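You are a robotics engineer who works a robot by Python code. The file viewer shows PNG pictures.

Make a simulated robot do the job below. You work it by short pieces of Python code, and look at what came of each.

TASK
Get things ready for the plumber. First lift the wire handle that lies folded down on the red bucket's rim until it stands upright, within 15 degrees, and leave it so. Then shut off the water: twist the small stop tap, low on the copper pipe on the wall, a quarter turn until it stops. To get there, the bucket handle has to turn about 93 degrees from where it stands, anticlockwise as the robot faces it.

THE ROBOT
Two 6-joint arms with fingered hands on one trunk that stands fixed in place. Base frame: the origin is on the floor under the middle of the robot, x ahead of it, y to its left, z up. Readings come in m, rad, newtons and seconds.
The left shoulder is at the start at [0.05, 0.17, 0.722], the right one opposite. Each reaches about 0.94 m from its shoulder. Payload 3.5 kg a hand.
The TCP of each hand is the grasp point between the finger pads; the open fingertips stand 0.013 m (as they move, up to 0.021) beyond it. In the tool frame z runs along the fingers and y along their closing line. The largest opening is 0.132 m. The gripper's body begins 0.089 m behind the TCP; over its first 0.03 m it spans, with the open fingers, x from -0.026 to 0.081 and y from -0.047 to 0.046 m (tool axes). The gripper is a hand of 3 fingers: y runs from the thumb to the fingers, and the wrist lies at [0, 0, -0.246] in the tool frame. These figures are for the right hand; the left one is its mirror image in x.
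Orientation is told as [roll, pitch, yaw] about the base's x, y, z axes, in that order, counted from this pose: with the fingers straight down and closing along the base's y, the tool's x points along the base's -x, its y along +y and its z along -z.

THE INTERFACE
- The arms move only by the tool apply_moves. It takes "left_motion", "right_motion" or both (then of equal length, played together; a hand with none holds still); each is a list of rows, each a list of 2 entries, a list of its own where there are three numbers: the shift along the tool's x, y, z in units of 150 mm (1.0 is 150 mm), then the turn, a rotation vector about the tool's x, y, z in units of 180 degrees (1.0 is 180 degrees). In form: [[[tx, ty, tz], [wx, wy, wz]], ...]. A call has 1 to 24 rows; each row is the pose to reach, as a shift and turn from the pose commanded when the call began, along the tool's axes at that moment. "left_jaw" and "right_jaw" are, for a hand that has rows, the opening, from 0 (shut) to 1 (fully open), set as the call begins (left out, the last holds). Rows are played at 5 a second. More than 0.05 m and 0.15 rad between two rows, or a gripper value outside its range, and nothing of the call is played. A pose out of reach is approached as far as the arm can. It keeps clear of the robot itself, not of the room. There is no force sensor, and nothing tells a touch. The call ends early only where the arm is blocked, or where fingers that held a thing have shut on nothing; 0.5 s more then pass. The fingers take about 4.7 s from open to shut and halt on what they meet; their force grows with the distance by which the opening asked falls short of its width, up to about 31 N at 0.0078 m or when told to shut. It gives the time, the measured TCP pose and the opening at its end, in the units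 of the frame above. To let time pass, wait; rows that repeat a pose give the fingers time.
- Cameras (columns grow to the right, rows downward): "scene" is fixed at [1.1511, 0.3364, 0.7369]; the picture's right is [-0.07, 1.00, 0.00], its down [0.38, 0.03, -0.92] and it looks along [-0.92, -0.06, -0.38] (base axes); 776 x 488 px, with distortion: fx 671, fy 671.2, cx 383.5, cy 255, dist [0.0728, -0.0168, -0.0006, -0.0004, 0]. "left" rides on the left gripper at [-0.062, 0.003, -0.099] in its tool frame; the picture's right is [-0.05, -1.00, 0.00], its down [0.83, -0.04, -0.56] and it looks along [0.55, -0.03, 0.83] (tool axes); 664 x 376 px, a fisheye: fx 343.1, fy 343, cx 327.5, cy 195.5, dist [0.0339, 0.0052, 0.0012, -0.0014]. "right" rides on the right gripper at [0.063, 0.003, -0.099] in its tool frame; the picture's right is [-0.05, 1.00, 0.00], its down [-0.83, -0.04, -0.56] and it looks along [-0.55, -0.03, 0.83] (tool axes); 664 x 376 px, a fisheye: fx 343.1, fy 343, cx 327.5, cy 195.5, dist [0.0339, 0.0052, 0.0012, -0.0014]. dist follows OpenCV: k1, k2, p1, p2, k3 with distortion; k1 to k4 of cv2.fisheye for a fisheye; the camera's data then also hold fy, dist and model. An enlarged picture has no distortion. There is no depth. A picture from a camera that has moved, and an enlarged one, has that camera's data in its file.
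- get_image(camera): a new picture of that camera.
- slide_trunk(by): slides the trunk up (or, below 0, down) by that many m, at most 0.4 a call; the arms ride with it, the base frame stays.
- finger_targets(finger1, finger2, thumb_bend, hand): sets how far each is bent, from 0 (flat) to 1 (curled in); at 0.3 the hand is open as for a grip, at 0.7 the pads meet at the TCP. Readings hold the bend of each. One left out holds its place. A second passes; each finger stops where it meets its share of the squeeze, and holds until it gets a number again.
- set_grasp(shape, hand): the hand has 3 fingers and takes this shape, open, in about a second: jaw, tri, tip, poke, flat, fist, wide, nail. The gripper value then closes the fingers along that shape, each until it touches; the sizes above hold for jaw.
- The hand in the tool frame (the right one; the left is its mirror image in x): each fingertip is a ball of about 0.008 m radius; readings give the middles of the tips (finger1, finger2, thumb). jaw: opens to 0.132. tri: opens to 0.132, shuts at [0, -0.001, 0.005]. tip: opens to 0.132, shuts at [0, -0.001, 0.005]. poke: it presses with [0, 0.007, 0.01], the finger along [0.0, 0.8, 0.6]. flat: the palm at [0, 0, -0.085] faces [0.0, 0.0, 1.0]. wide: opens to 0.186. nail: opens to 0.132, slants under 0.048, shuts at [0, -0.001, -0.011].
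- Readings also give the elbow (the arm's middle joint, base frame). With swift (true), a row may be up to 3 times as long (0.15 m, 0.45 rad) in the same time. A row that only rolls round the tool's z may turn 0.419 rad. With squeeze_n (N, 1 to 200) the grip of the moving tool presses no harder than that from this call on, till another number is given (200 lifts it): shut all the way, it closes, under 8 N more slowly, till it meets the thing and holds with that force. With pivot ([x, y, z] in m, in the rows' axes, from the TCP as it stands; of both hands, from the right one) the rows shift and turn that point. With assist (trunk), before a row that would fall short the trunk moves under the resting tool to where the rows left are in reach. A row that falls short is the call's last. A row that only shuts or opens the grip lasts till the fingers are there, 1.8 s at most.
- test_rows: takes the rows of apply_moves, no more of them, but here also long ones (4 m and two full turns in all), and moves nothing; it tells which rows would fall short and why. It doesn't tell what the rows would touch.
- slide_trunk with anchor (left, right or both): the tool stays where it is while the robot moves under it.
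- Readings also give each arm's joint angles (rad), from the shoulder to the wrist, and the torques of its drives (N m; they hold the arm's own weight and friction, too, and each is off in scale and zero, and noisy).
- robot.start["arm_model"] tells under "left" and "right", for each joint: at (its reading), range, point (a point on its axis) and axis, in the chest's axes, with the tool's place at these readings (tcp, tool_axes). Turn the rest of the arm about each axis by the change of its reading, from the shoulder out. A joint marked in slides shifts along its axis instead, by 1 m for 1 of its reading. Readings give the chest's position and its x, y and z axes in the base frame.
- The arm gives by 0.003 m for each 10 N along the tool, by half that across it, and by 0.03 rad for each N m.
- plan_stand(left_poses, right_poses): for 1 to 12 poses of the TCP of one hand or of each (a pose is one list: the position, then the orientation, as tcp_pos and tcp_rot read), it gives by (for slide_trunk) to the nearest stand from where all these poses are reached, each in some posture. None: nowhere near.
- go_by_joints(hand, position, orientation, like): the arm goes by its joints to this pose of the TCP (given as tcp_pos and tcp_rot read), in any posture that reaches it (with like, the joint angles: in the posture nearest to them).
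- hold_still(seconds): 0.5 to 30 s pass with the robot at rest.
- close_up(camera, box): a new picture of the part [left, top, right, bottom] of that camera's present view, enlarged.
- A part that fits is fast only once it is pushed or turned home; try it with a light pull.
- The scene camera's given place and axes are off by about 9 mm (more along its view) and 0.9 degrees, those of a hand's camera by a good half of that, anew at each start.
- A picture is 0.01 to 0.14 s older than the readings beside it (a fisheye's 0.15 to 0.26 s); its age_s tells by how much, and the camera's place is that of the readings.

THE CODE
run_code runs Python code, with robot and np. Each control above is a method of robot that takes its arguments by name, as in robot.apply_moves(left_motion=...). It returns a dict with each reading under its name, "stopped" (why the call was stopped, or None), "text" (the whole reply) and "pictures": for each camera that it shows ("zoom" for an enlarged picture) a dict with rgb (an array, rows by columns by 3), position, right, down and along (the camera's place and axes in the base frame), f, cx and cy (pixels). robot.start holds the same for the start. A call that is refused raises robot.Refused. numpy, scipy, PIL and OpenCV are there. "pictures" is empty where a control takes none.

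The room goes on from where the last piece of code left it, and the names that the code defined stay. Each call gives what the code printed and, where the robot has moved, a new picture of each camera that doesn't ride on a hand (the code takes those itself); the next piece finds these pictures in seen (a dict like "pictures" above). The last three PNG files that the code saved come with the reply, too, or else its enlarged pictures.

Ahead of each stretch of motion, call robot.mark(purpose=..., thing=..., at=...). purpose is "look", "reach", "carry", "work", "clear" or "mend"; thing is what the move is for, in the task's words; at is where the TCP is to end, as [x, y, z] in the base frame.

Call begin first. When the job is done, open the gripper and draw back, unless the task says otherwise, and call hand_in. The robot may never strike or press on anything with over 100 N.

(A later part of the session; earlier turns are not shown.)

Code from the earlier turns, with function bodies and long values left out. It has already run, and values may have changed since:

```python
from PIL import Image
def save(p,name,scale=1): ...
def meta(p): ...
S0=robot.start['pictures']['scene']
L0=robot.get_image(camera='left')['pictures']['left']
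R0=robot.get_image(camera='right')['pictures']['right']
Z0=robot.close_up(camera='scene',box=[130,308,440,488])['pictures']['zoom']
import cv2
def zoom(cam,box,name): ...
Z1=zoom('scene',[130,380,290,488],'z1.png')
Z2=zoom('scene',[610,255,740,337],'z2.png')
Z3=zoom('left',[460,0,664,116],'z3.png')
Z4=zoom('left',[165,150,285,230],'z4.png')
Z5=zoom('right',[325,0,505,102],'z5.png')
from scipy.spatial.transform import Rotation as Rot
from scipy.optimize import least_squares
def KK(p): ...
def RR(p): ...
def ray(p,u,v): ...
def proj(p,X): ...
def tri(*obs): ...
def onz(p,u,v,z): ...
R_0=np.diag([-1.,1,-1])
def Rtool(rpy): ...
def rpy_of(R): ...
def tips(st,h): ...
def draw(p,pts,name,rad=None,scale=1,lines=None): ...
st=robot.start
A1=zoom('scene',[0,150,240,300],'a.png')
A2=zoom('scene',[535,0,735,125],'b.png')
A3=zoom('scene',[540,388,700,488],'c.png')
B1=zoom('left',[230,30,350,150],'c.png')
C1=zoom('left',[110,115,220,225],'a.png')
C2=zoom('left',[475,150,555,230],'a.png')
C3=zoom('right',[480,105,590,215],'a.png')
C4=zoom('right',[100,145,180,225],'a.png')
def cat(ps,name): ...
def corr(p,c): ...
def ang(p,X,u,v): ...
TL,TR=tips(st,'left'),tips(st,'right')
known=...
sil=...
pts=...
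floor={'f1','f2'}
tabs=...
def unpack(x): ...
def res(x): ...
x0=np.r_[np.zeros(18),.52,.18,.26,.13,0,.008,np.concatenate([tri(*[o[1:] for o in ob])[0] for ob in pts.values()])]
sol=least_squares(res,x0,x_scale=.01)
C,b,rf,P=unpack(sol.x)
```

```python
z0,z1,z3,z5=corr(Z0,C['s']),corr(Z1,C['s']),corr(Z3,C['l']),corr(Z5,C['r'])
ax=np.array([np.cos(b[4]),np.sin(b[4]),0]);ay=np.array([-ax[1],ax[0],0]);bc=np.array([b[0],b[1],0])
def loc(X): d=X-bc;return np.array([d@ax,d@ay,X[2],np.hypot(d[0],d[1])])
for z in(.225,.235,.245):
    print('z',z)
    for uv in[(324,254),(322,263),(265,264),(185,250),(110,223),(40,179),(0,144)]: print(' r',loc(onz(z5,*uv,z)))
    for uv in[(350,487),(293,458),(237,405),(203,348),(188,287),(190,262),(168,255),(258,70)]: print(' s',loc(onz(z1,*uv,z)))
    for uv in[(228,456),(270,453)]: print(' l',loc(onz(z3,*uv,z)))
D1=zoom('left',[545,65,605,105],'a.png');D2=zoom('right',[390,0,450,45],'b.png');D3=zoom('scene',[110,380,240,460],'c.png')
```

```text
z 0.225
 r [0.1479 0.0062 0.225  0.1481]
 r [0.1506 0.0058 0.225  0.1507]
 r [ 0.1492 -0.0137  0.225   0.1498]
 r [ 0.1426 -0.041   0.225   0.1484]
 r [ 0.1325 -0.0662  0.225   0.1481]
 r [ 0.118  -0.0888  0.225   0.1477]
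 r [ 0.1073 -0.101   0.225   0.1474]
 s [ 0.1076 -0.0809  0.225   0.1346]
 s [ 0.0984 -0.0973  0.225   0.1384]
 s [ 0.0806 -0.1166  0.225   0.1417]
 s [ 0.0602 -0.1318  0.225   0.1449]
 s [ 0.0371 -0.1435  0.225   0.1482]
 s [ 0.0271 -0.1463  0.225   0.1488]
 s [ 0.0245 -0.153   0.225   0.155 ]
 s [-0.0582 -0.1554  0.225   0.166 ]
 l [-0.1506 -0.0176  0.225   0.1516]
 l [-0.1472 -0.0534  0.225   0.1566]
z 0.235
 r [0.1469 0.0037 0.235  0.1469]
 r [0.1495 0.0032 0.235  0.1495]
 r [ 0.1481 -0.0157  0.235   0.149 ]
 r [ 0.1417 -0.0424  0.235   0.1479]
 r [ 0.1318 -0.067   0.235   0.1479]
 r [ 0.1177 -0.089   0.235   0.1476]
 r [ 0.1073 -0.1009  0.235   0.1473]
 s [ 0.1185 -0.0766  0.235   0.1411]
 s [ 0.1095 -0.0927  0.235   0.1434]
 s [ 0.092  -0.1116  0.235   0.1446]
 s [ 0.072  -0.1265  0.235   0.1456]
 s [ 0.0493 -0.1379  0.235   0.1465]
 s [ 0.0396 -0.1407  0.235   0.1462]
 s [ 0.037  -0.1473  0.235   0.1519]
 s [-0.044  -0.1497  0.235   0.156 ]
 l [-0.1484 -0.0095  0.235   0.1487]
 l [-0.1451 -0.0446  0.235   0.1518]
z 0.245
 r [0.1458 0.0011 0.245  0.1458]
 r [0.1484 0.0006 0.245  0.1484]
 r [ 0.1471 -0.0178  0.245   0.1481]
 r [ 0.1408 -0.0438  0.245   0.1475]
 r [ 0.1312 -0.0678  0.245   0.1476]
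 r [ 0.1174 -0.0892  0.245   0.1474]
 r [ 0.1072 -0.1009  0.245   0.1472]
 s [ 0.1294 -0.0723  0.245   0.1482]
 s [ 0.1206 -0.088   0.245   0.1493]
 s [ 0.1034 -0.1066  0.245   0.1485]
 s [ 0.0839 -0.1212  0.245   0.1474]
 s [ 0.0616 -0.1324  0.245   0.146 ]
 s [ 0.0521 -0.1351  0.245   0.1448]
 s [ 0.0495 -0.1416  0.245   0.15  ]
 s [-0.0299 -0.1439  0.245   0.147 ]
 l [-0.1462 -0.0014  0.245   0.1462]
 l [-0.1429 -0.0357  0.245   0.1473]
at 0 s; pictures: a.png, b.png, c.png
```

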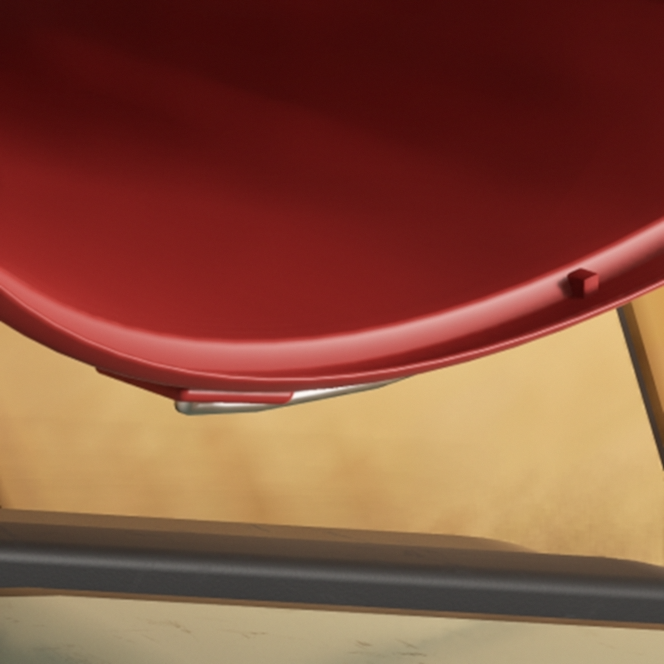

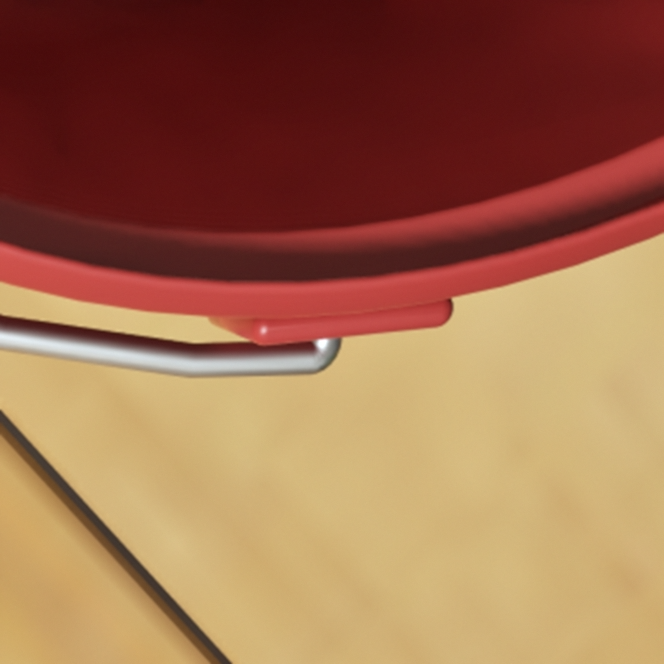

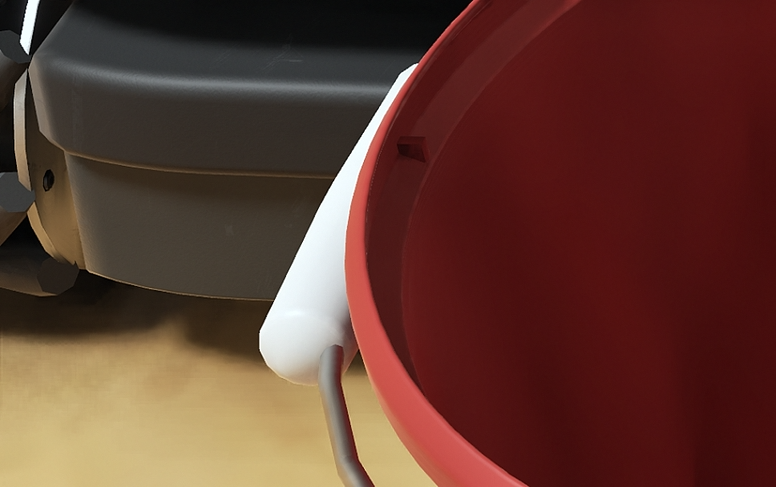

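```python
def W(a,c,z): return bc+a*ax+c*ay+np.array([0,0,z])
def circ(r,z,a0=0,a1=360): return np.array([W(r*np.cos(t),r*np.sin(t),z) for t in np.radians(np.linspace(a0,a1,181))])
HZ=.246;HR=.148
def bail(el): 
    e=np.radians(el);return np.array([W(HR*np.cos(t),-HR*np.sin(t)*np.cos(e),HZ+HR*np.sin(t)*np.sin(e)) for t in np.linspace(0,np.pi,60)])
G=np.array([W(a,-.147,.238) for a in(-.04,0,.04)])
draw(z0,G,'a.png',.0085,2,[circ(.141,.26),circ(.141,.252),bail(-3)])
draw(z5,None,'b.png',None,1,[circ(.141,.26,-70,70),circ(.141,.252,-70,70),bail(-3)[:25]])
draw(z3,None,'c.png',None,1,[circ(.141,.26),circ(.141,.252),bail(-3)])
def Rb(el): # right tool orientation, pointing at the hinge from elevation el
    return Rot.from_euler('z',b[4]).as_matrix()@Rot.from_euler('x',np.radians(90-el)).as_matrix()@R_0
n=np.array([1,-1,0])/np.sqrt(2)
print(P['rgt']-P['lft'],P['top']-P['bot'],P['f2']-P['f1'])
print(robot.plan_stand(right_poses=[list(W(0,-.22,.225))+list(rpy_of(Rb(-10))),list(W(0,-.155,.237))+list(rpy_of(Rb(-10))),list(W(0,0,.40))+list(rpy_of(Rb(83)))]))
r0=corr(R0,C['r']);s0=corr(S0,C['s'])
print(onz(r0,503,160,0),onz(r0,580,90,0),onz(r0,402,240,0),onz(r0,605,65,0),[onz(s0,768,441,z) for z in(.2,.3,.4)])
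```

```text
[ 0.043   0.0455 -0.0067] [0.0048 0.0044 0.0634] [ 0.1271 -0.128  -0.0001]
{'stopped': None, 'text': 'by: -0.2', 'by': -0.2, 'pictures': {}}
[0.9565 0.4567 0.    ] [0.7838 0.6251 0.    ] [1.1733 0.2349 0.    ] [0.7207 0.6844 0.    ] [array([0.456 , 0.7434, 0.2   ]), array([0.5869, 0.6667, 0.3   ]), array([0.7177, 0.5899, 0.4   ])]
at 0 s; pictures: scene, a.png, b.png, c.png
```

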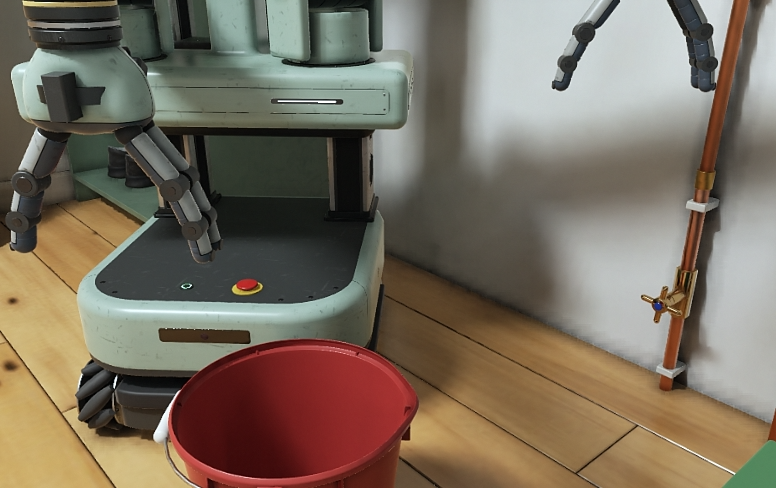

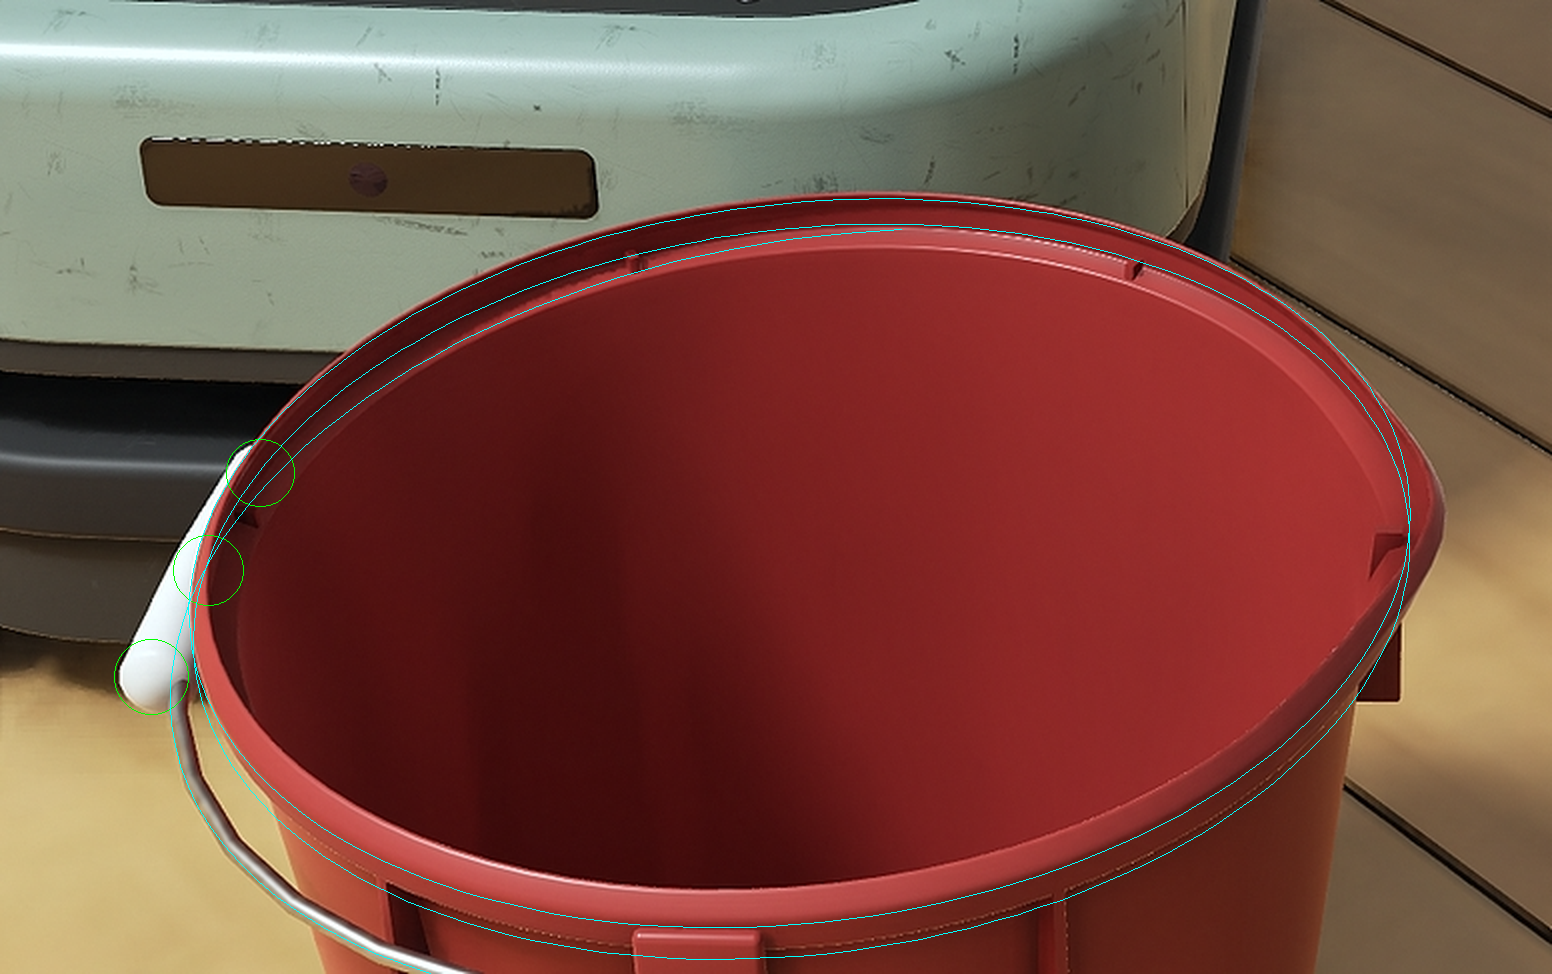

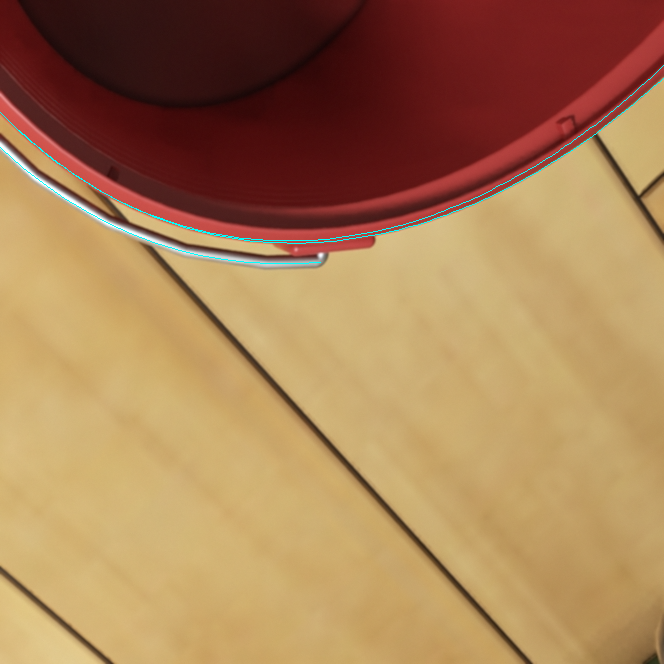

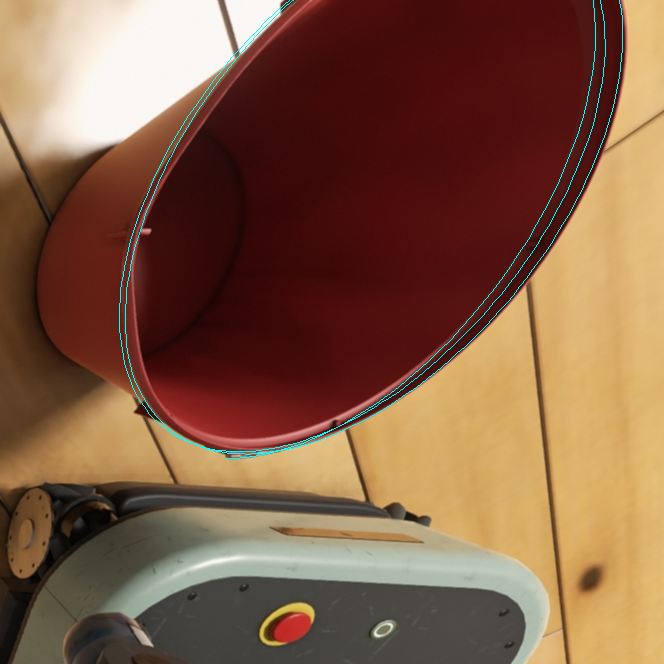

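```python
AM=robot.start['arm_model']
def fk(h,q):
    m=AM[h];R=np.eye(3);t=np.zeros(3)
    for i in range(7):
        a=np.array(m['axis'][i]);d=q[i]-m['at'][i]
        if not a.any(): continue
        a=a/np.linalg.norm(a)
        if m['slides'][i]: t=t+R@(a*d)
        else:
            Ri=Rot.from_rotvec(a*d).as_matrix();p=np.array(m['point'][i]);t=t+R@(p-Ri@p);R=R@Ri
    return R@np.array(m['tcp'])+t,R@np.array(m['tool_axes']).T
def ik(h,p,R,cz,q0):
    def f(q):
        a,B=fk(h,q);return np.r_[a+[0,0,cz]-p,.3*Rot.from_matrix(B@R.T).as_rotvec(),q[2]]
    return least_squares(f,q0).x
def ikpath(h,path,cz,q0,every=1):
    q=np.array(q0);rg=np.array(AM[h]['range'])
    for i,(p,R) in enumerate(path):
        q=ik(h,p,R,cz,q);bad=[j for j in range(7) if j!=2 and not rg[j,0]<=q[j]<=rg[j,1]]
        if i%every==0 or bad or i==len(path)-1: print(i,np.round(p,3),np.round(q,2),bad or '')
    return q
def rows(cur,path):
    p0,R0_=cur
    return [[list(map(float,R0_.T@(p-p0)/.15)),list(map(float,Rot.from_matrix(R0_.T@R).as_rotvec()/np.pi))] for p,R in path]
def slerp(Ra,Rb_,s): return Ra@Rot.from_rotvec(s*Rot.from_matrix(Ra.T@Rb_).as_rotvec()).as_matrix()
def ease(N,k=.5): s=np.arange(1,N+1)/N;return (1-k)*s+k*(3*s*s-2*s**3)
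def bez(ps,s):
    ps=[np.array(p,float) for p in ps]
    while len(ps)>1: ps=[(1-s)*a+s*c for a,c in zip(ps,ps[1:])]
    return ps[0]
def curve(cur,via,R1,N,k=.5): return [(bez([cur[0]]+list(via),s),slerp(cur[1],R1,s)) for s in ease(N,k)]
def steps(cur,path):
    pp=[cur]+path;return max(np.linalg.norm(a[0]-c[0]) for a,c in zip(pp,pp[1:])),max(Rot.from_matrix(a[1].T@c[1]).magnitude() for a,c in zip(pp,pp[1:]))
def pose(s,h): return np.array(s[h+'_tcp_pos']),Rtool(s[h+'_tcp_rot'])
def show(s,h): print(s['stopped'],{k:v for k,v in s.items() if k.startswith(h) or k in('time_s','chest position')})
Gc=W(0,-.147,.238)
Rg=Rb(-8)
pre=Gc-Rg[:,2]*.06
for dz in(-.12,-.16):
    cur=pose(st,'right');cur=(cur[0]+[0,0,dz],cur[1])
    path=curve(cur,[[.56,-.06,.532+dz-.03],pre+[0,-.04,.02],pre],Rg,18)
    print(dz,steps(cur,path));q=ikpath('right',path,.722+dz,st['right_joint angles'],3)
    arc=[(W(0,-.156*np.cos(np.radians(e)),HZ+.156*np.sin(np.radians(e))),Rb(e-5)) for e in np.linspace(-3,90,10)]
    ikpath('right',arc,.722+dz,q,2)
print(robot.test_rows(right_motion=rows(pose(st,'right'),[(pre,Rg)]))['text'])
def Rt(roll): # left tool facing the tap; roll 0: camera on top, positive = clockwise as the hand sees it
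    z=-n;x=np.array([0,0,-1.]);return np.c_[x,np.cross(z,x),z]@Rot.from_euler('z',np.radians(roll)).as_matrix()
for r in(-90,0,90):
    cur=pose(st,'left');cur=(cur[0]+[0,0,-.14],cur[1])
    print('roll',r,np.degrees(Rot.from_matrix(cur[1].T@Rt(r)).magnitude()))
    path=curve(cur,[P['cap']+n*.15,P['cap']+n*.0],Rt(r),12)+[(P['cap'],Rt(r+a)) for a in(30,60,90)]
    ikpath('left',path,.582,st['left_joint angles'],4)
```

```text
-0.12 (np.float64(0.024871373477213864), 0.11842991031448763)
0 [0.655 0.071 0.409] [-0.36  1.65  0.    0.23  0.05 -1.63 -1.21] 
3 [0.615 0.021 0.388] [-0.21  1.61  0.    0.16  0.29 -1.55 -1.36] 
6 [ 0.57  -0.023  0.349] [-0.01  1.47 -0.    0.11  0.62 -1.49 -1.63] 
9 [ 0.534 -0.046  0.301] [ 0.16  1.25 -0.    0.1   0.95 -1.54 -1.93] 
12 [ 0.512 -0.047  0.259] [ 0.24  1.04  0.    0.14  1.21 -1.66 -2.14] 
15 [ 0.504 -0.036  0.236] [ 0.24  0.91  0.    0.18  1.42 -1.79 -2.25] 
17 [ 0.503 -0.028  0.23 ] [ 0.22  0.86  0.    0.2   1.51 -1.85 -2.27] 
0 [0.501 0.022 0.238] [ 0.11  0.86  0.    0.19  1.59 -1.77 -2.27] 
2 [0.501 0.029 0.293] [ 0.09  1.06 -0.    0.11  1.32 -1.56 -2.09] 
4 [0.5   0.056 0.343] [-0.04  1.3  -0.    0.05  1.01 -1.41 -1.79] 
6 [0.499 0.098 0.38 ] [-0.27  1.52  0.    0.05  0.62 -1.39 -1.41] 
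8 [0.498 0.15  0.399] [-0.52  1.64 -0.    0.1   0.24 -1.51 -1.08] 
9 [0.497 0.178 0.402] [-0.63  1.65  0.    0.14  0.07 -1.6  -0.96] 
-0.16 (np.float64(0.023936449891305663), 0.11842991031448763)
0 [0.655 0.071 0.369] [-0.36  1.65  0.    0.23  0.05 -1.63 -1.21] 
3 [0.615 0.021 0.351] [-0.21  1.61  0.    0.16  0.29 -1.55 -1.36] 
6 [ 0.57  -0.023  0.321] [-0.01  1.49  0.    0.1   0.62 -1.51 -1.61] 
9 [ 0.534 -0.046  0.285] [ 0.16  1.3   0.    0.09  0.95 -1.56 -1.89] 
12 [ 0.512 -0.047  0.254] [ 0.24  1.1  -0.    0.12  1.22 -1.68 -2.09] 
15 [ 0.504 -0.036  0.235] [ 0.24  0.96  0.    0.16  1.43 -1.8  -2.19] 
17 [ 0.503 -0.028  0.23 ] [ 0.22  0.91 -0.    0.18  1.53 -1.85 -2.22] 
0 [0.501 0.022 0.238] [ 0.11  0.91  0.    0.16  1.6  -1.77 -2.22] 
2 [0.501 0.029 0.293] [ 0.09  1.13  0.    0.09  1.32 -1.58 -2.02] 
4 [0.5   0.056 0.343] [-0.04  1.39  0.    0.04  1.   -1.46 -1.72] 
6 [0.499 0.098 0.38 ] [-0.27  1.61  0.    0.05  0.61 -1.46 -1.36] 
8 [0.498 0.15  0.399] [-0.52  1.71 -0.    0.1   0.24 -1.59 -1.06] 
9 [0.497 0.178 0.402] [-0.63  1.72  0.    0.14  0.07 -1.67 -0.96] 
right hand would fall short: row 1 (row 1: the arm would meet the robot's body; short by 0.068 m and 0.314 rad; the last pose is in reach with the trunk moved by -0.2 m; with assist the robot looks for a place from which the rows are in reach)
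right fingertips at the last pose, as now bent (base frame): [[0.49, -0.035, 0.303], [0.514, -0.034, 0.303], [0.501, -0.015, 0.155]]
roll -90 148.63916818230118
0 [0.361 0.56  0.447] [ 0.87  1.78  0.    0.11 -0.05 -1.86  0.59] 
4 [0.26  0.609 0.3  ] [ 0.87  1.4  -0.    0.17 -0.56 -1.89 -0.07] 
8 [0.158 0.68  0.212] [ 0.89  1.02 -0.    0.19 -1.28 -1.64 -0.66] 
12 [0.113 0.721 0.201] [ 1.01  0.86  0.    0.17 -1.72 -1.4  -1.37] 
14 [0.113 0.721 0.201] [ 1.01  0.86  0.    0.17 -1.72 -1.4  -2.42] 
roll 0 148.58418393555172
0 [0.361 0.56  0.447] [ 0.88  1.79 -0.    0.07 -0.03 -1.7   0.77] 
2 [0.315 0.58  0.374] [ 0.92  1.62  0.   -0.02 -0.17 -1.27  1.04] [3]
3 [0.288 0.594 0.336] [ 0.93  1.47 -0.   -0.05 -0.32 -1.    1.29] [3]
4 [0.26  0.609 0.3  ] [ 0.93  1.28 -0.   -0.06 -0.61 -0.74  1.72] [3]
5 [0.232 0.626 0.269] [ 0.92  1.11  0.   -0.05 -1.09 -0.64  2.36] [3]
6 [0.205 0.644 0.244] [ 0.92  0.97 -0.   -0.02 -1.49 -0.73  2.94] [3]
7 [0.18  0.662 0.225] [ 0.92  0.89  0.    0.02 -1.68 -0.91  3.3 ] [6]
8 [0.158 0.68  0.212] [ 0.94  0.85 -0.    0.07 -1.74 -1.07  3.53] [6]
9 [0.139 0.696 0.205] [ 0.96  0.84 -0.    0.11 -1.75 -1.22  3.68] [6]
10 [0.124 0.71  0.201] [ 0.99  0.85  0.    0.14 -1.74 -1.32  3.79] [6]
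11 [0.113 0.721 0.201] [ 1.01  0.86 -0.    0.17 -1.72 -1.4   3.86] [6]
12 [0.113 0.721 0.201] [ 1.01  0.86 -0.    0.17 -1.72 -1.4   3.34] [6]
14 [0.113 0.721 0.201] [ 1.01  0.86  0.    0.17 -1.72 -1.4   2.29] 
roll 90 98.44154679446952
0 [0.361 0.56  0.447] [ 0.86  1.79 -0.    0.08 -0.07 -1.75  0.73] 
4 [0.26  0.609 0.3  ] [ 0.84  1.37  0.    0.01 -0.64 -1.22  1.16] 
8 [0.158 0.68  0.212] [ 0.91  0.95  0.    0.09 -1.44 -1.21  2.02] 
12 [0.113 0.721 0.201] [ 1.01  0.86  0.    0.17 -1.72 -1.4   1.77] 
14 [0.113 0.721 0.201] [ 1.01  0.86  0.    0.17 -1.72 -1.4   0.72]
at 0 s; pictures: scene
```

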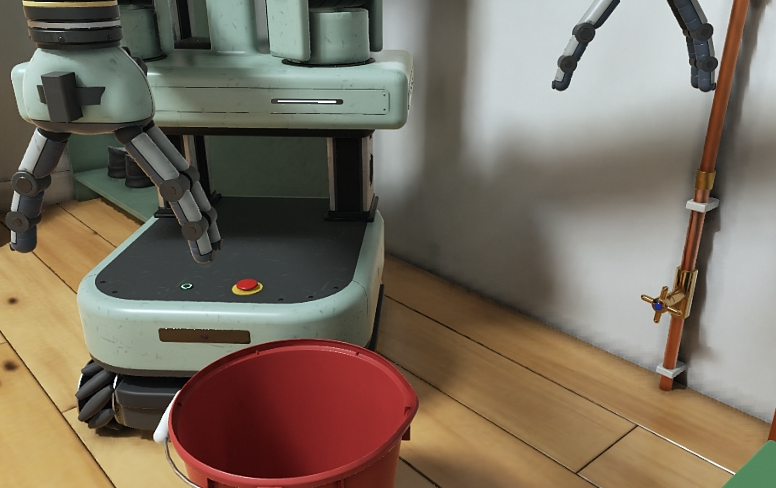

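```python
lp=[list(P['cap']+n*d)+list(rpy_of(Rt(r))) for d,r in[(.08,141),(0,141),(0,186),(0,240),(.1,235)]]
print(robot.plan_stand(left_poses=lp)['text'])
for t in(-8,-4,0):
    print(t,robot.plan_stand(right_poses=[list(Gc-Rb(t)[:,2]*d)+list(rpy_of(Rb(t))) for d in(.05,.008)])['text'])
cur=pose(st,'left');cur=(cur[0]+[0,0,-.2],cur[1])
path=curve(cur,[P['cap']+n*.15,P['cap']+n*.0],Rt(141),12)+[(P['cap'],Rt(141+a)) for a in(30,60,90)]
ikpath('left',path,.522,st['left_joint angles'],2)
```

```text
by: None
-8 by: -0.2
-4 by: -0.2
0 by: -0.2
0 [0.361 0.56  0.393] [ 0.86  1.8  -0.    0.09 -0.08 -1.8   0.69] 
2 [0.315 0.58  0.336] [ 0.84  1.67  0.    0.06 -0.32 -1.66  0.68] 
4 [0.26  0.609 0.278] [ 0.83  1.48  0.    0.05 -0.62 -1.49  0.77] 
6 [0.205 0.644 0.234] [ 0.84  1.26  0.    0.05 -0.98 -1.37  0.94] 
8 [0.158 0.68  0.209] [ 0.9   1.08  0.    0.08 -1.33 -1.34  1.14] 
10 [0.124 0.71  0.201] [ 0.98  0.97  0.    0.12 -1.61 -1.37  1.28] 
12 [0.113 0.721 0.201] [ 1.01  0.94 -0.    0.13 -1.7  -1.39  0.8 ] 
14 [0.113 0.721 0.201] [ 1.01  0.94 -0.    0.13 -1.7  -1.39 -0.25]
at 0 s; pictures: scene
```

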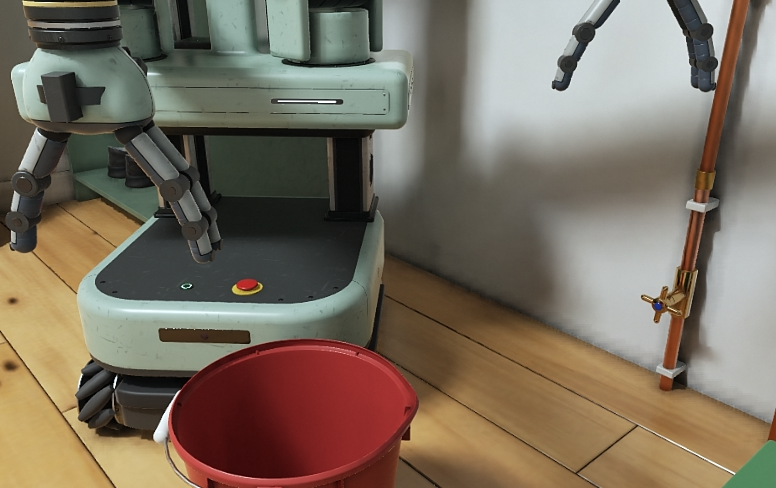

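```python
for d,r in[(.1,141),(.08,141),(.06,141),(.04,141),(.02,141),(0,141),(-.01,141),(0,186),(0,240),(.04,235),(0,96),(0,60)]:
    print(d,r,robot.plan_stand(left_poses=[list(P['cap']+n*d)+list(rpy_of(Rt(r)))])['text'],np.round(ik('left',P['cap']+n*d,Rt(r),.522,[1,.94,0,.13,-1.7,-1.39,1]),3))
print(ik('right',pre,Rg,.522,[.22,.91,0,.18,1.53,-1.85,-2.22]))
```

```text
0.1 141 by: None [ 0.784  0.932 -0.     0.121 -1.569 -1.572  1.319]
0.08 141 by: None [ 0.83   0.932  0.     0.121 -1.597 -1.535  1.319]
0.06 141 by: None [ 0.875  0.934  0.     0.122 -1.624 -1.498  1.319]
0.04 141 by: None [ 0.921  0.936  0.     0.124 -1.651 -1.461  1.319]
0.02 141 by: None [ 0.966  0.94  -0.     0.127 -1.678 -1.425  1.319]
0 141 by: None [ 1.01   0.944  0.     0.13  -1.704 -1.389  1.319]
-0.01 141 by: None [ 1.032  0.947 -0.     0.132 -1.716 -1.371  1.319]
0 186 by: None [ 1.01   0.944  0.     0.13  -1.704 -1.389  0.533]
0 240 by: None [ 1.01   0.944  0.     0.13  -1.704 -1.389 -0.409]
0.04 235 by: None [ 0.921  0.936 -0.     0.124 -1.651 -1.461 -0.322]
0 96 by: None [ 1.01   0.944  0.     0.13  -1.704 -1.389  2.104]
0 60 by: None [ 1.01   0.944  0.     0.13  -1.704 -1.389  2.732]
[ 0.2184  0.9636  0.      0.1532  1.5454 -1.8523 -2.1642]
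at 0 s; pictures: scene
```

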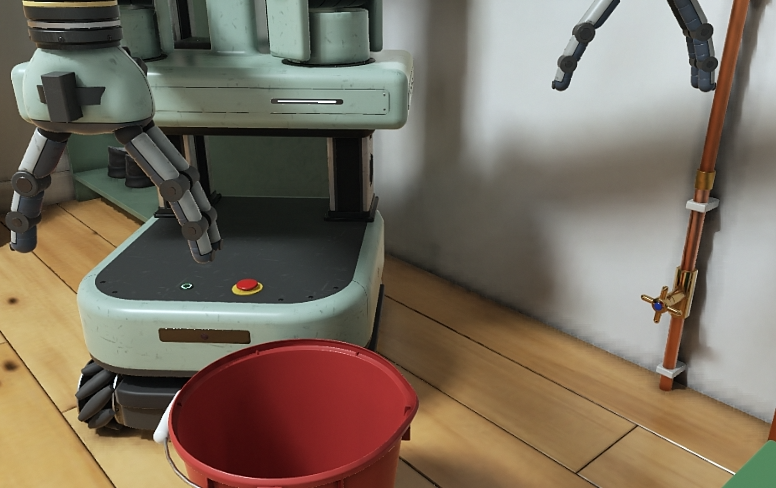

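```python
tw=np.array([1,1,0])/np.sqrt(2) # to the right when facing the wall
def Rtt(roll,tilt): return Rot.from_rotvec(-tw*np.radians(tilt)).as_matrix()@Rt(roll)
print(Rtt(141,10)[:,2])
for t in(0,3,6,9,12,16,20):
    R=Rtt(141,t)
    print(t,robot.plan_stand(left_poses=[list(P['cap'])+list(rpy_of(R))])['text'],np.round(ik('left',P['cap'],R,.522,[1,.94,0,.13,-1.7,-1.39,1]),3))
    print('   ',robot.test_rows(left_motion=rows(pose(st,'left'),[(P['cap']+[0,0,.206],R)]))['text'].split('\n')[0])
```

```text
[-0.6964  0.6964 -0.1736]
0 by: None [ 1.01   0.944  0.     0.13  -1.704 -1.389  1.319]
    left hand would fall short: row 1 (row 1: the arm would meet the robot's body; short by 0.042 m and 0.175 rad; the last pose is in reach with the trunk moved by -0.1 m; with assist the robot looks for a place from which the rows are in reach)
3 by: None [ 1.011  0.963 -0.     0.122 -1.657 -1.356  1.291]
    left hand would fall short: row 1 (row 1: the arm would meet the robot's body; short by 0.035 m and 0.14 rad; the last pose is in reach with the trunk moved by -0.1 m; with assist the robot looks for a place from which the rows are in reach)
6 by: None [ 1.013  0.983 -0.     0.115 -1.609 -1.323  1.26 ]
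    left hand would fall short: row 1 (row 1: the arm would meet the robot's body; short by 0.028 m and 0.105 rad; the last pose is in reach with the trunk moved by -0.05 m; with assist the robot looks for a place from which the rows are in reach)
9 by: None [ 1.017  1.004  0.     0.109 -1.559 -1.292  1.227]
    left hand would fall short: row 1 (row 1: the arm would meet the robot's body; short by 0.019 m and 0.07 rad; the last pose is in reach with the trunk moved by -0.05 m; with assist the robot looks for a place from which the rows are in reach)
12 by: None [ 1.022  1.025 -0.     0.103 -1.509 -1.262  1.191]
    left hand would fall short: row 1 (row 1: the arm would meet the robot's body; short by 0.01 m and 0.035 rad; the last pose is in reach with the trunk moved by -0.05 m; with assist the robot looks for a place from which the rows are in reach)
16 by: None [ 1.031  1.054 -0.     0.095 -1.438 -1.224  1.139]
    every row is in reach
20 by: -0.2 [ 1.042  1.083 -0.     0.088 -1.364 -1.19   1.082]
    every row is in reach
at 0 s; pictures: scene
```

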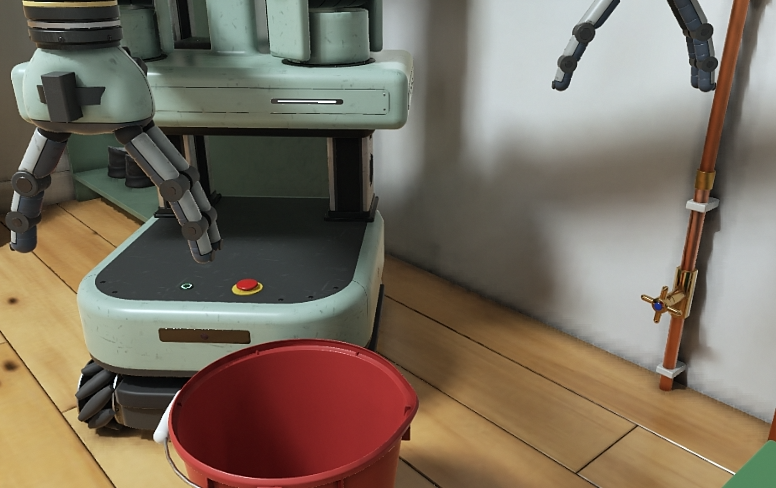

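```python
Rg=Rb(-7);pre=Gc-Rg[:,2]*.05
robot.mark(purpose='reach',thing='bucket handle',at=list(map(float,Gc)))
s=robot.slide_trunk(by=-.206);show(s,'right');print(s['trunk travel left (down, up)'])
cur=pose(s,'right')
path=curve(cur,[[.57,-.03,.33],pre+[0,-.035,.02],pre],Rg,18)
print(steps(cur,path));t=robot.test_rows(right_motion=rows(cur,path))['text'];print(t)
if 'every row' in t:
    s=robot.apply_moves(right_motion=rows(cur,path),right_jaw=.036/.132);show(s,'right');cmdR=path[-1];print(cmdR[0],rpy_of(cmdR[1]))
    R1=robot.get_image(camera='right')['pictures']['right'];r1=corr(R1,C['r'])
    draw(r1,np.r_[G,tips(s,'right')],'a.png',.0085,2,[circ(.141,.26,-150,-30),bail(-3)[10:50]])
    E1=zoom('scene',[20,350,240,488],'b.png');draw(corr(E1,C['s']),np.r_[G,tips(s,'right')],'b.png',.008,1.5)
```

```text
None {'time_s': 3.1, 'right_tcp_pos': [0.6647, 0.0832, 0.324], 'right_tcp_rot': [-0.001, 0.0, -0.001], 'right_grip_width': 0.1319, 'right_shape': 'jaw', 'right_bend': [0.3, 0.3, 0.3], 'right_fingertips': [[0.0123, 0.0742, 0.0051], [-0.012, 0.074, 0.0055], [0.0001, -0.0751, 0.004]], 'right_joint angles': [-0.393, 1.653, 0.0, 0.248, 0.0, -1.653, -1.178], 'right_joint torques': [-0.77, 15.97, -1.12, 4.23, -0.09, 0.01, 0.03], 'right_elbow': [0.5717, 0.045, 0.5602], 'chest position': [0.0005, -0.0004, 0.5165]}
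[-0.001, 0.709]
(np.float64(0.020410931242449047), 0.11735962072773377)
every row is in reach
right fingertips at the last pose, as now bent (base frame): [[0.49, -0.023, 0.307], [0.514, -0.022, 0.307], [0.502, -0.005, 0.159]]
None {'time_s': 7.1, 'right_tcp_pos': [0.5028, -0.0196, 0.2323], 'right_tcp_rot': [1.69, 0.0, 0.027], 'right_grip_width': 0.036, 'right_shape': 'jaw', 'right_bend': [0.59, 0.59, 0.59], 'right_fingertips': [[0.0117, 0.0259, 0.0064], [-0.0118, 0.0258, 0.0062], [-0.0008, -0.0263, 0.0033]], 'right_joint angles': [0.201, 0.979, 0.0, 0.143, 1.545, -1.827, -2.152], 'right_joint torques': [-1.04, 9.82, -1.65, -19.6, 1.07, -0.69, -0.02], 'right_elbow': [0.4258, -0.2445, 0.2589], "right joints allow a turn about the tool's z of": [5.061, -0.698], 'chest position': [0.0004, -0.0006, 0.5167]}
[ 0.5024 -0.0187  0.2319] [1.693  0.     0.0285]
at 7 s; pictures: scene, a.png, b.png
```

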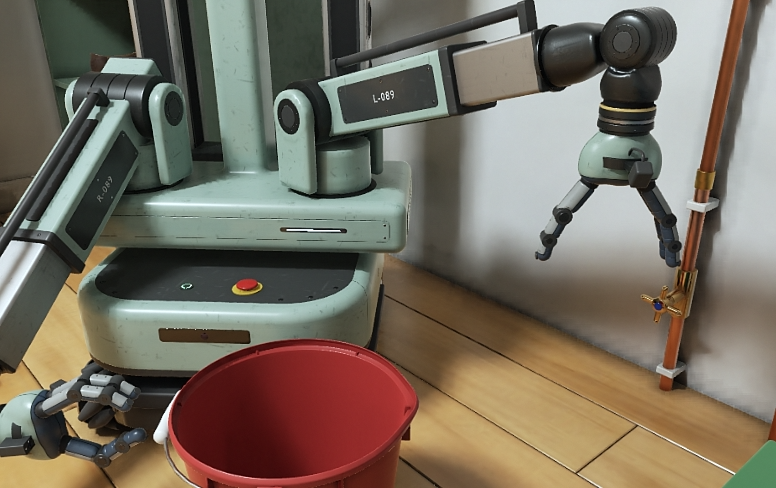

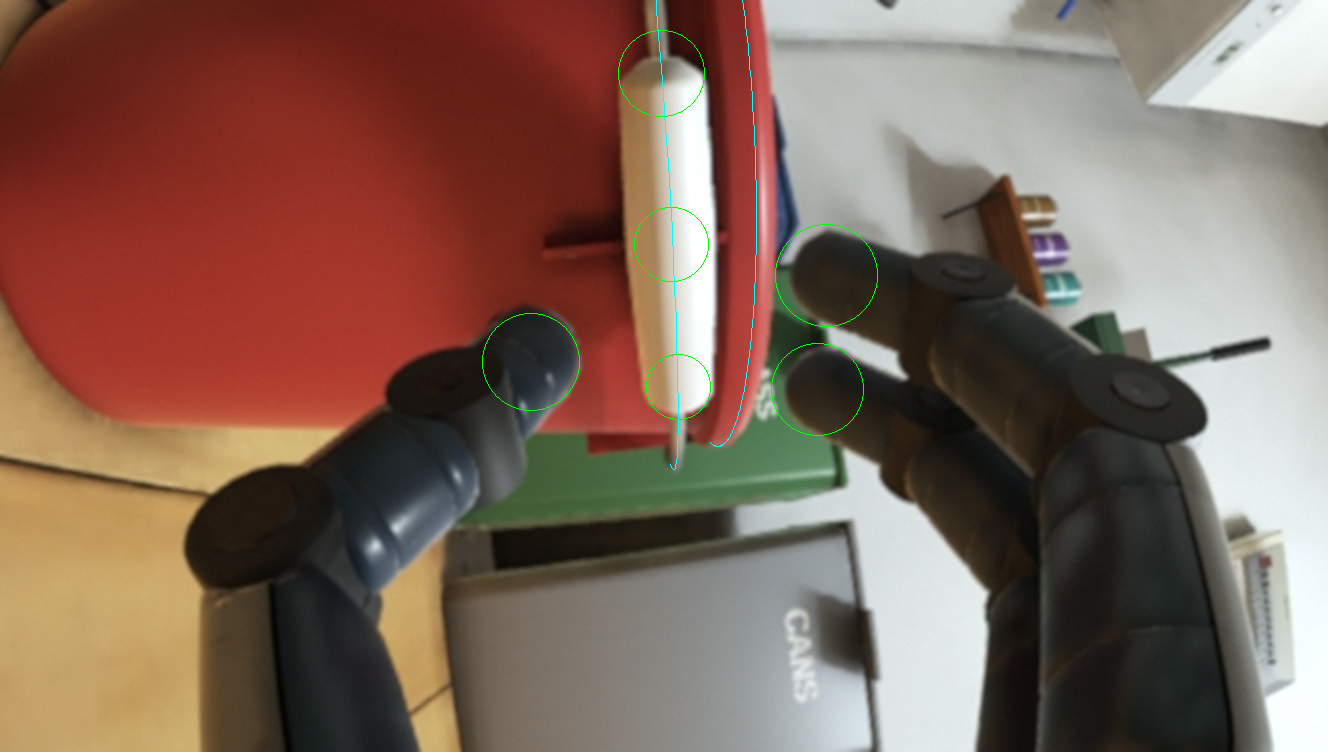

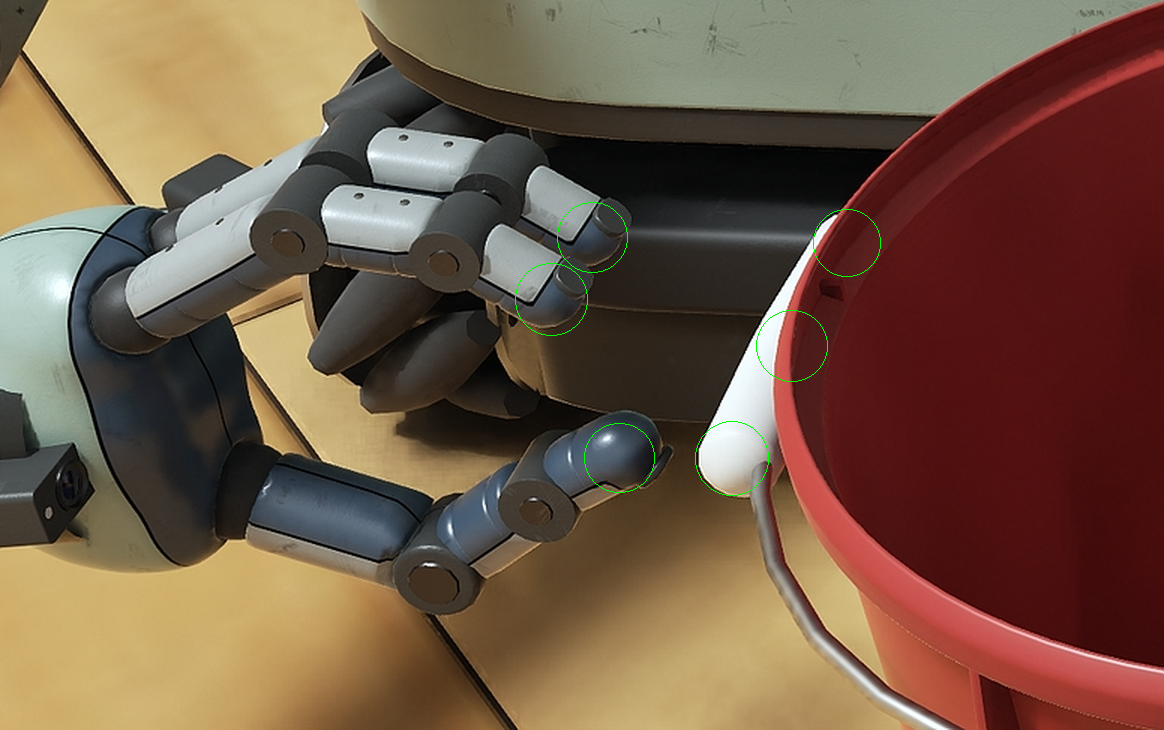

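```python
gp=Gc-Rg[:,2]*.0068
path=curve(cmdR,[gp],Rg,5)
s=robot.apply_moves(right_motion=rows(cmdR,path));cmdR=path[-1];show(s,'right');print(gp)
s=robot.apply_moves(right_motion=rows(cmdR,[cmdR]),right_jaw=0,squeeze_n=14);show(s,'right')
R2=robot.get_image(camera='right')['pictures']['right'];r2=corr(R2,C['r'])
draw(r2,np.r_[G,tips(s,'right')],'a.png',.0085,2,[circ(.141,.26,-150,-30),bail(-3)[10:50]])
E2=zoom('scene',[80,370,240,480],'b.png');draw(corr(E2,C['s']),np.r_[G,tips(s,'right')],'b.png',.008,1.5,[circ(.141,.26)])
```

```text
None {'time_s': 9.1, 'right_tcp_pos': [0.5012, 0.0244, 0.2362], 'right_tcp_rot': [1.689, 0.0, 0.025], 'right_grip_width': 0.0349, 'right_shape': 'jaw', 'right_bend': [0.59, 0.59, 0.59], 'right_fingertips': [[0.0117, 0.0259, 0.0064], [-0.0118, 0.0258, 0.0062], [-0.0008, -0.0263, 0.0033]], 'right_joint angles': [0.108, 0.981, 0.0, 0.134, 1.595, -1.749, -2.15], 'right_joint torques': [-1.0, 10.29, -1.47, -19.67, 0.91, -0.5, 0.06], 'right_elbow': [0.4248, -0.213, 0.2657], "right joints allow a turn about the tool's z of": [5.061, -0.873], 'chest position': [0.0004, -0.0006, 0.5167]}
[0.5011 0.0242 0.2372]
None {'time_s': 10.6, 'right_tcp_pos': [0.5017, 0.0259, 0.2392], 'right_tcp_rot': [1.691, 0.0, 0.025], 'right_grip_width': 0.0133, 'right_shape': 'jaw', 'right_bend': [0.66, 0.66, 0.66], 'right_fingertips': [[0.0117, 0.0147, 0.0044], [-0.0119, 0.0152, 0.0042], [-0.0005, -0.0159, 0.0038]], 'right_joint angles': [0.106, 0.981, 0.0, 0.134, 1.597, -1.747, -2.15], 'right_joint torques': [-0.6, 10.0, -1.57, -19.73, 1.07, -0.58, -0.01], 'right_elbow': [0.4235, -0.2106, 0.265], "right joints allow a turn about the tool's z of": [5.061, -0.873], 'chest position': [0.0004, -0.0006, 0.5167]}
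at 11 s; pictures: scene, a.png, b.png
```

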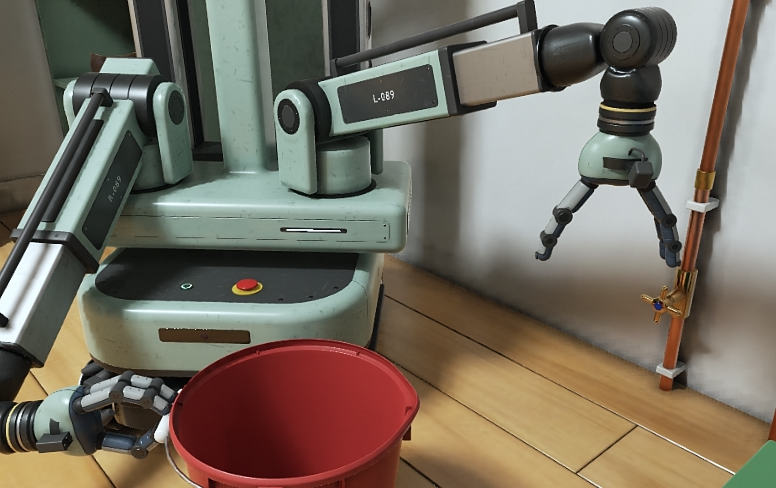

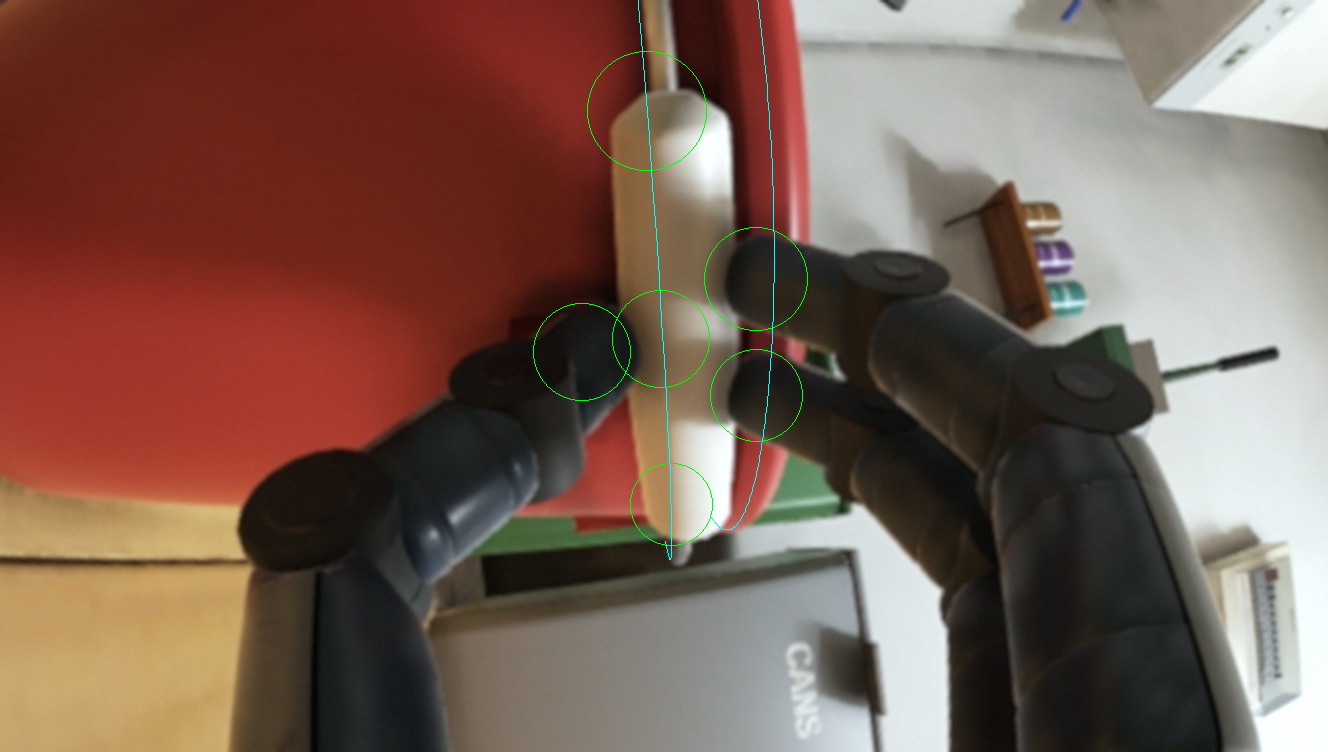

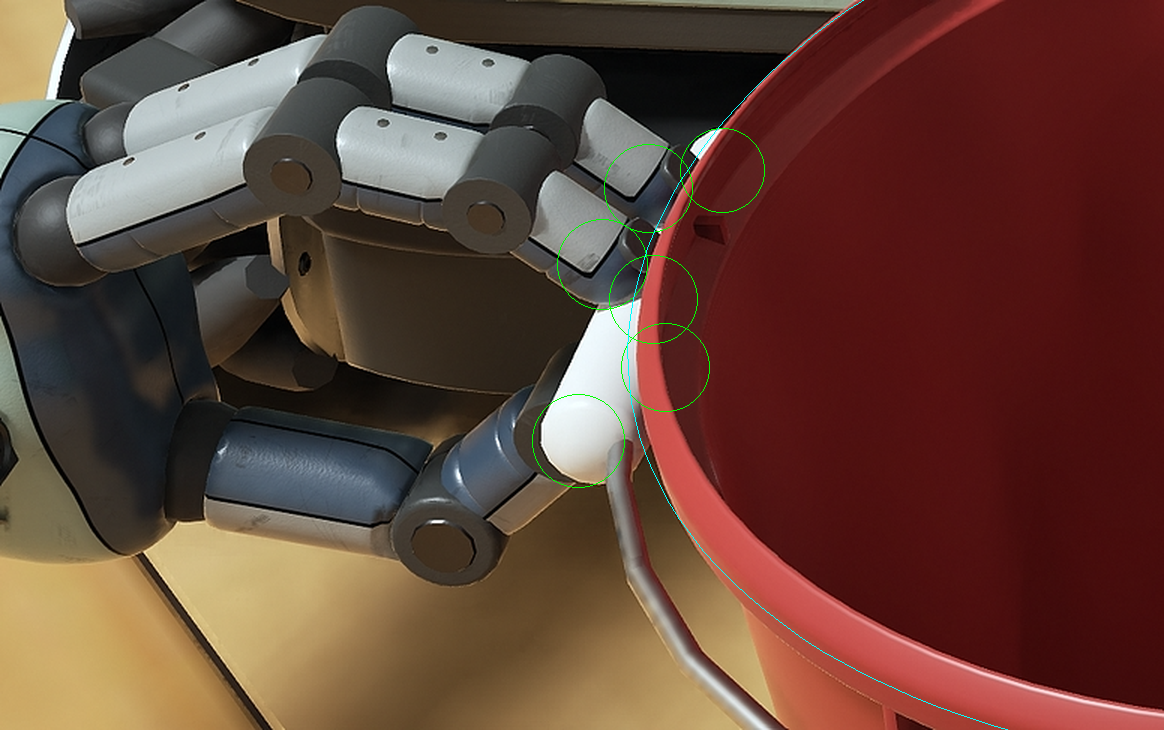

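```python
def track(pa,pb,uv,w=14,sr=30):
    u,v=uv;a=pa['rgb'][max(v-w,0):v+w,u-w:u+w];y0=max(v-w-sr,0);x0=u-w-sr;B=pb['rgb'][y0:v+w+sr,x0:u+w+sr]
    m=cv2.matchTemplate(B,a,cv2.TM_CCOEFF_NORMED);j=np.unravel_index(m.argmax(),m.shape);return (x0+j[1]+w,y0+j[0]+w),m.max()
def bucket_shift():
    Zn=zoom('scene',[130,308,440,488],'a.png')
    for uv in[(695,269),(567,132),(318,128),(124,255),(322,468),(378,468),(198,445),(526,450)]:
        q,c=track(Z0,Zn,uv);print(uv,np.array(q)-uv,round(c,2),onz(z0,*q,.255)-onz(z0,*uv,.255))
bucket_shift()
```

```text
(695, 269) [2 0] 0.9 [-0.0001  0.0009  0.    ]
(567, 132) [2 0] 0.98 [-0.0001  0.0011  0.    ]
(318, 128) [2 0] 0.98 [-0.0001  0.0011  0.    ]
(124, 255) [ 11 -15] 0.92 [-0.0123  0.0011  0.    ]
(322, 468) [3 0] 0.96 [-0.0001  0.0012  0.    ]
(378, 468) [3 0] 0.99 [-0.0001  0.0012  0.    ]
(198, 445) [2 0] 0.99 [-0.      0.0008 -0.    ]
(526, 450) [3 0] 0.84 [-0.0001  0.0012 -0.    ]
at 11 s; pictures: a.png
```

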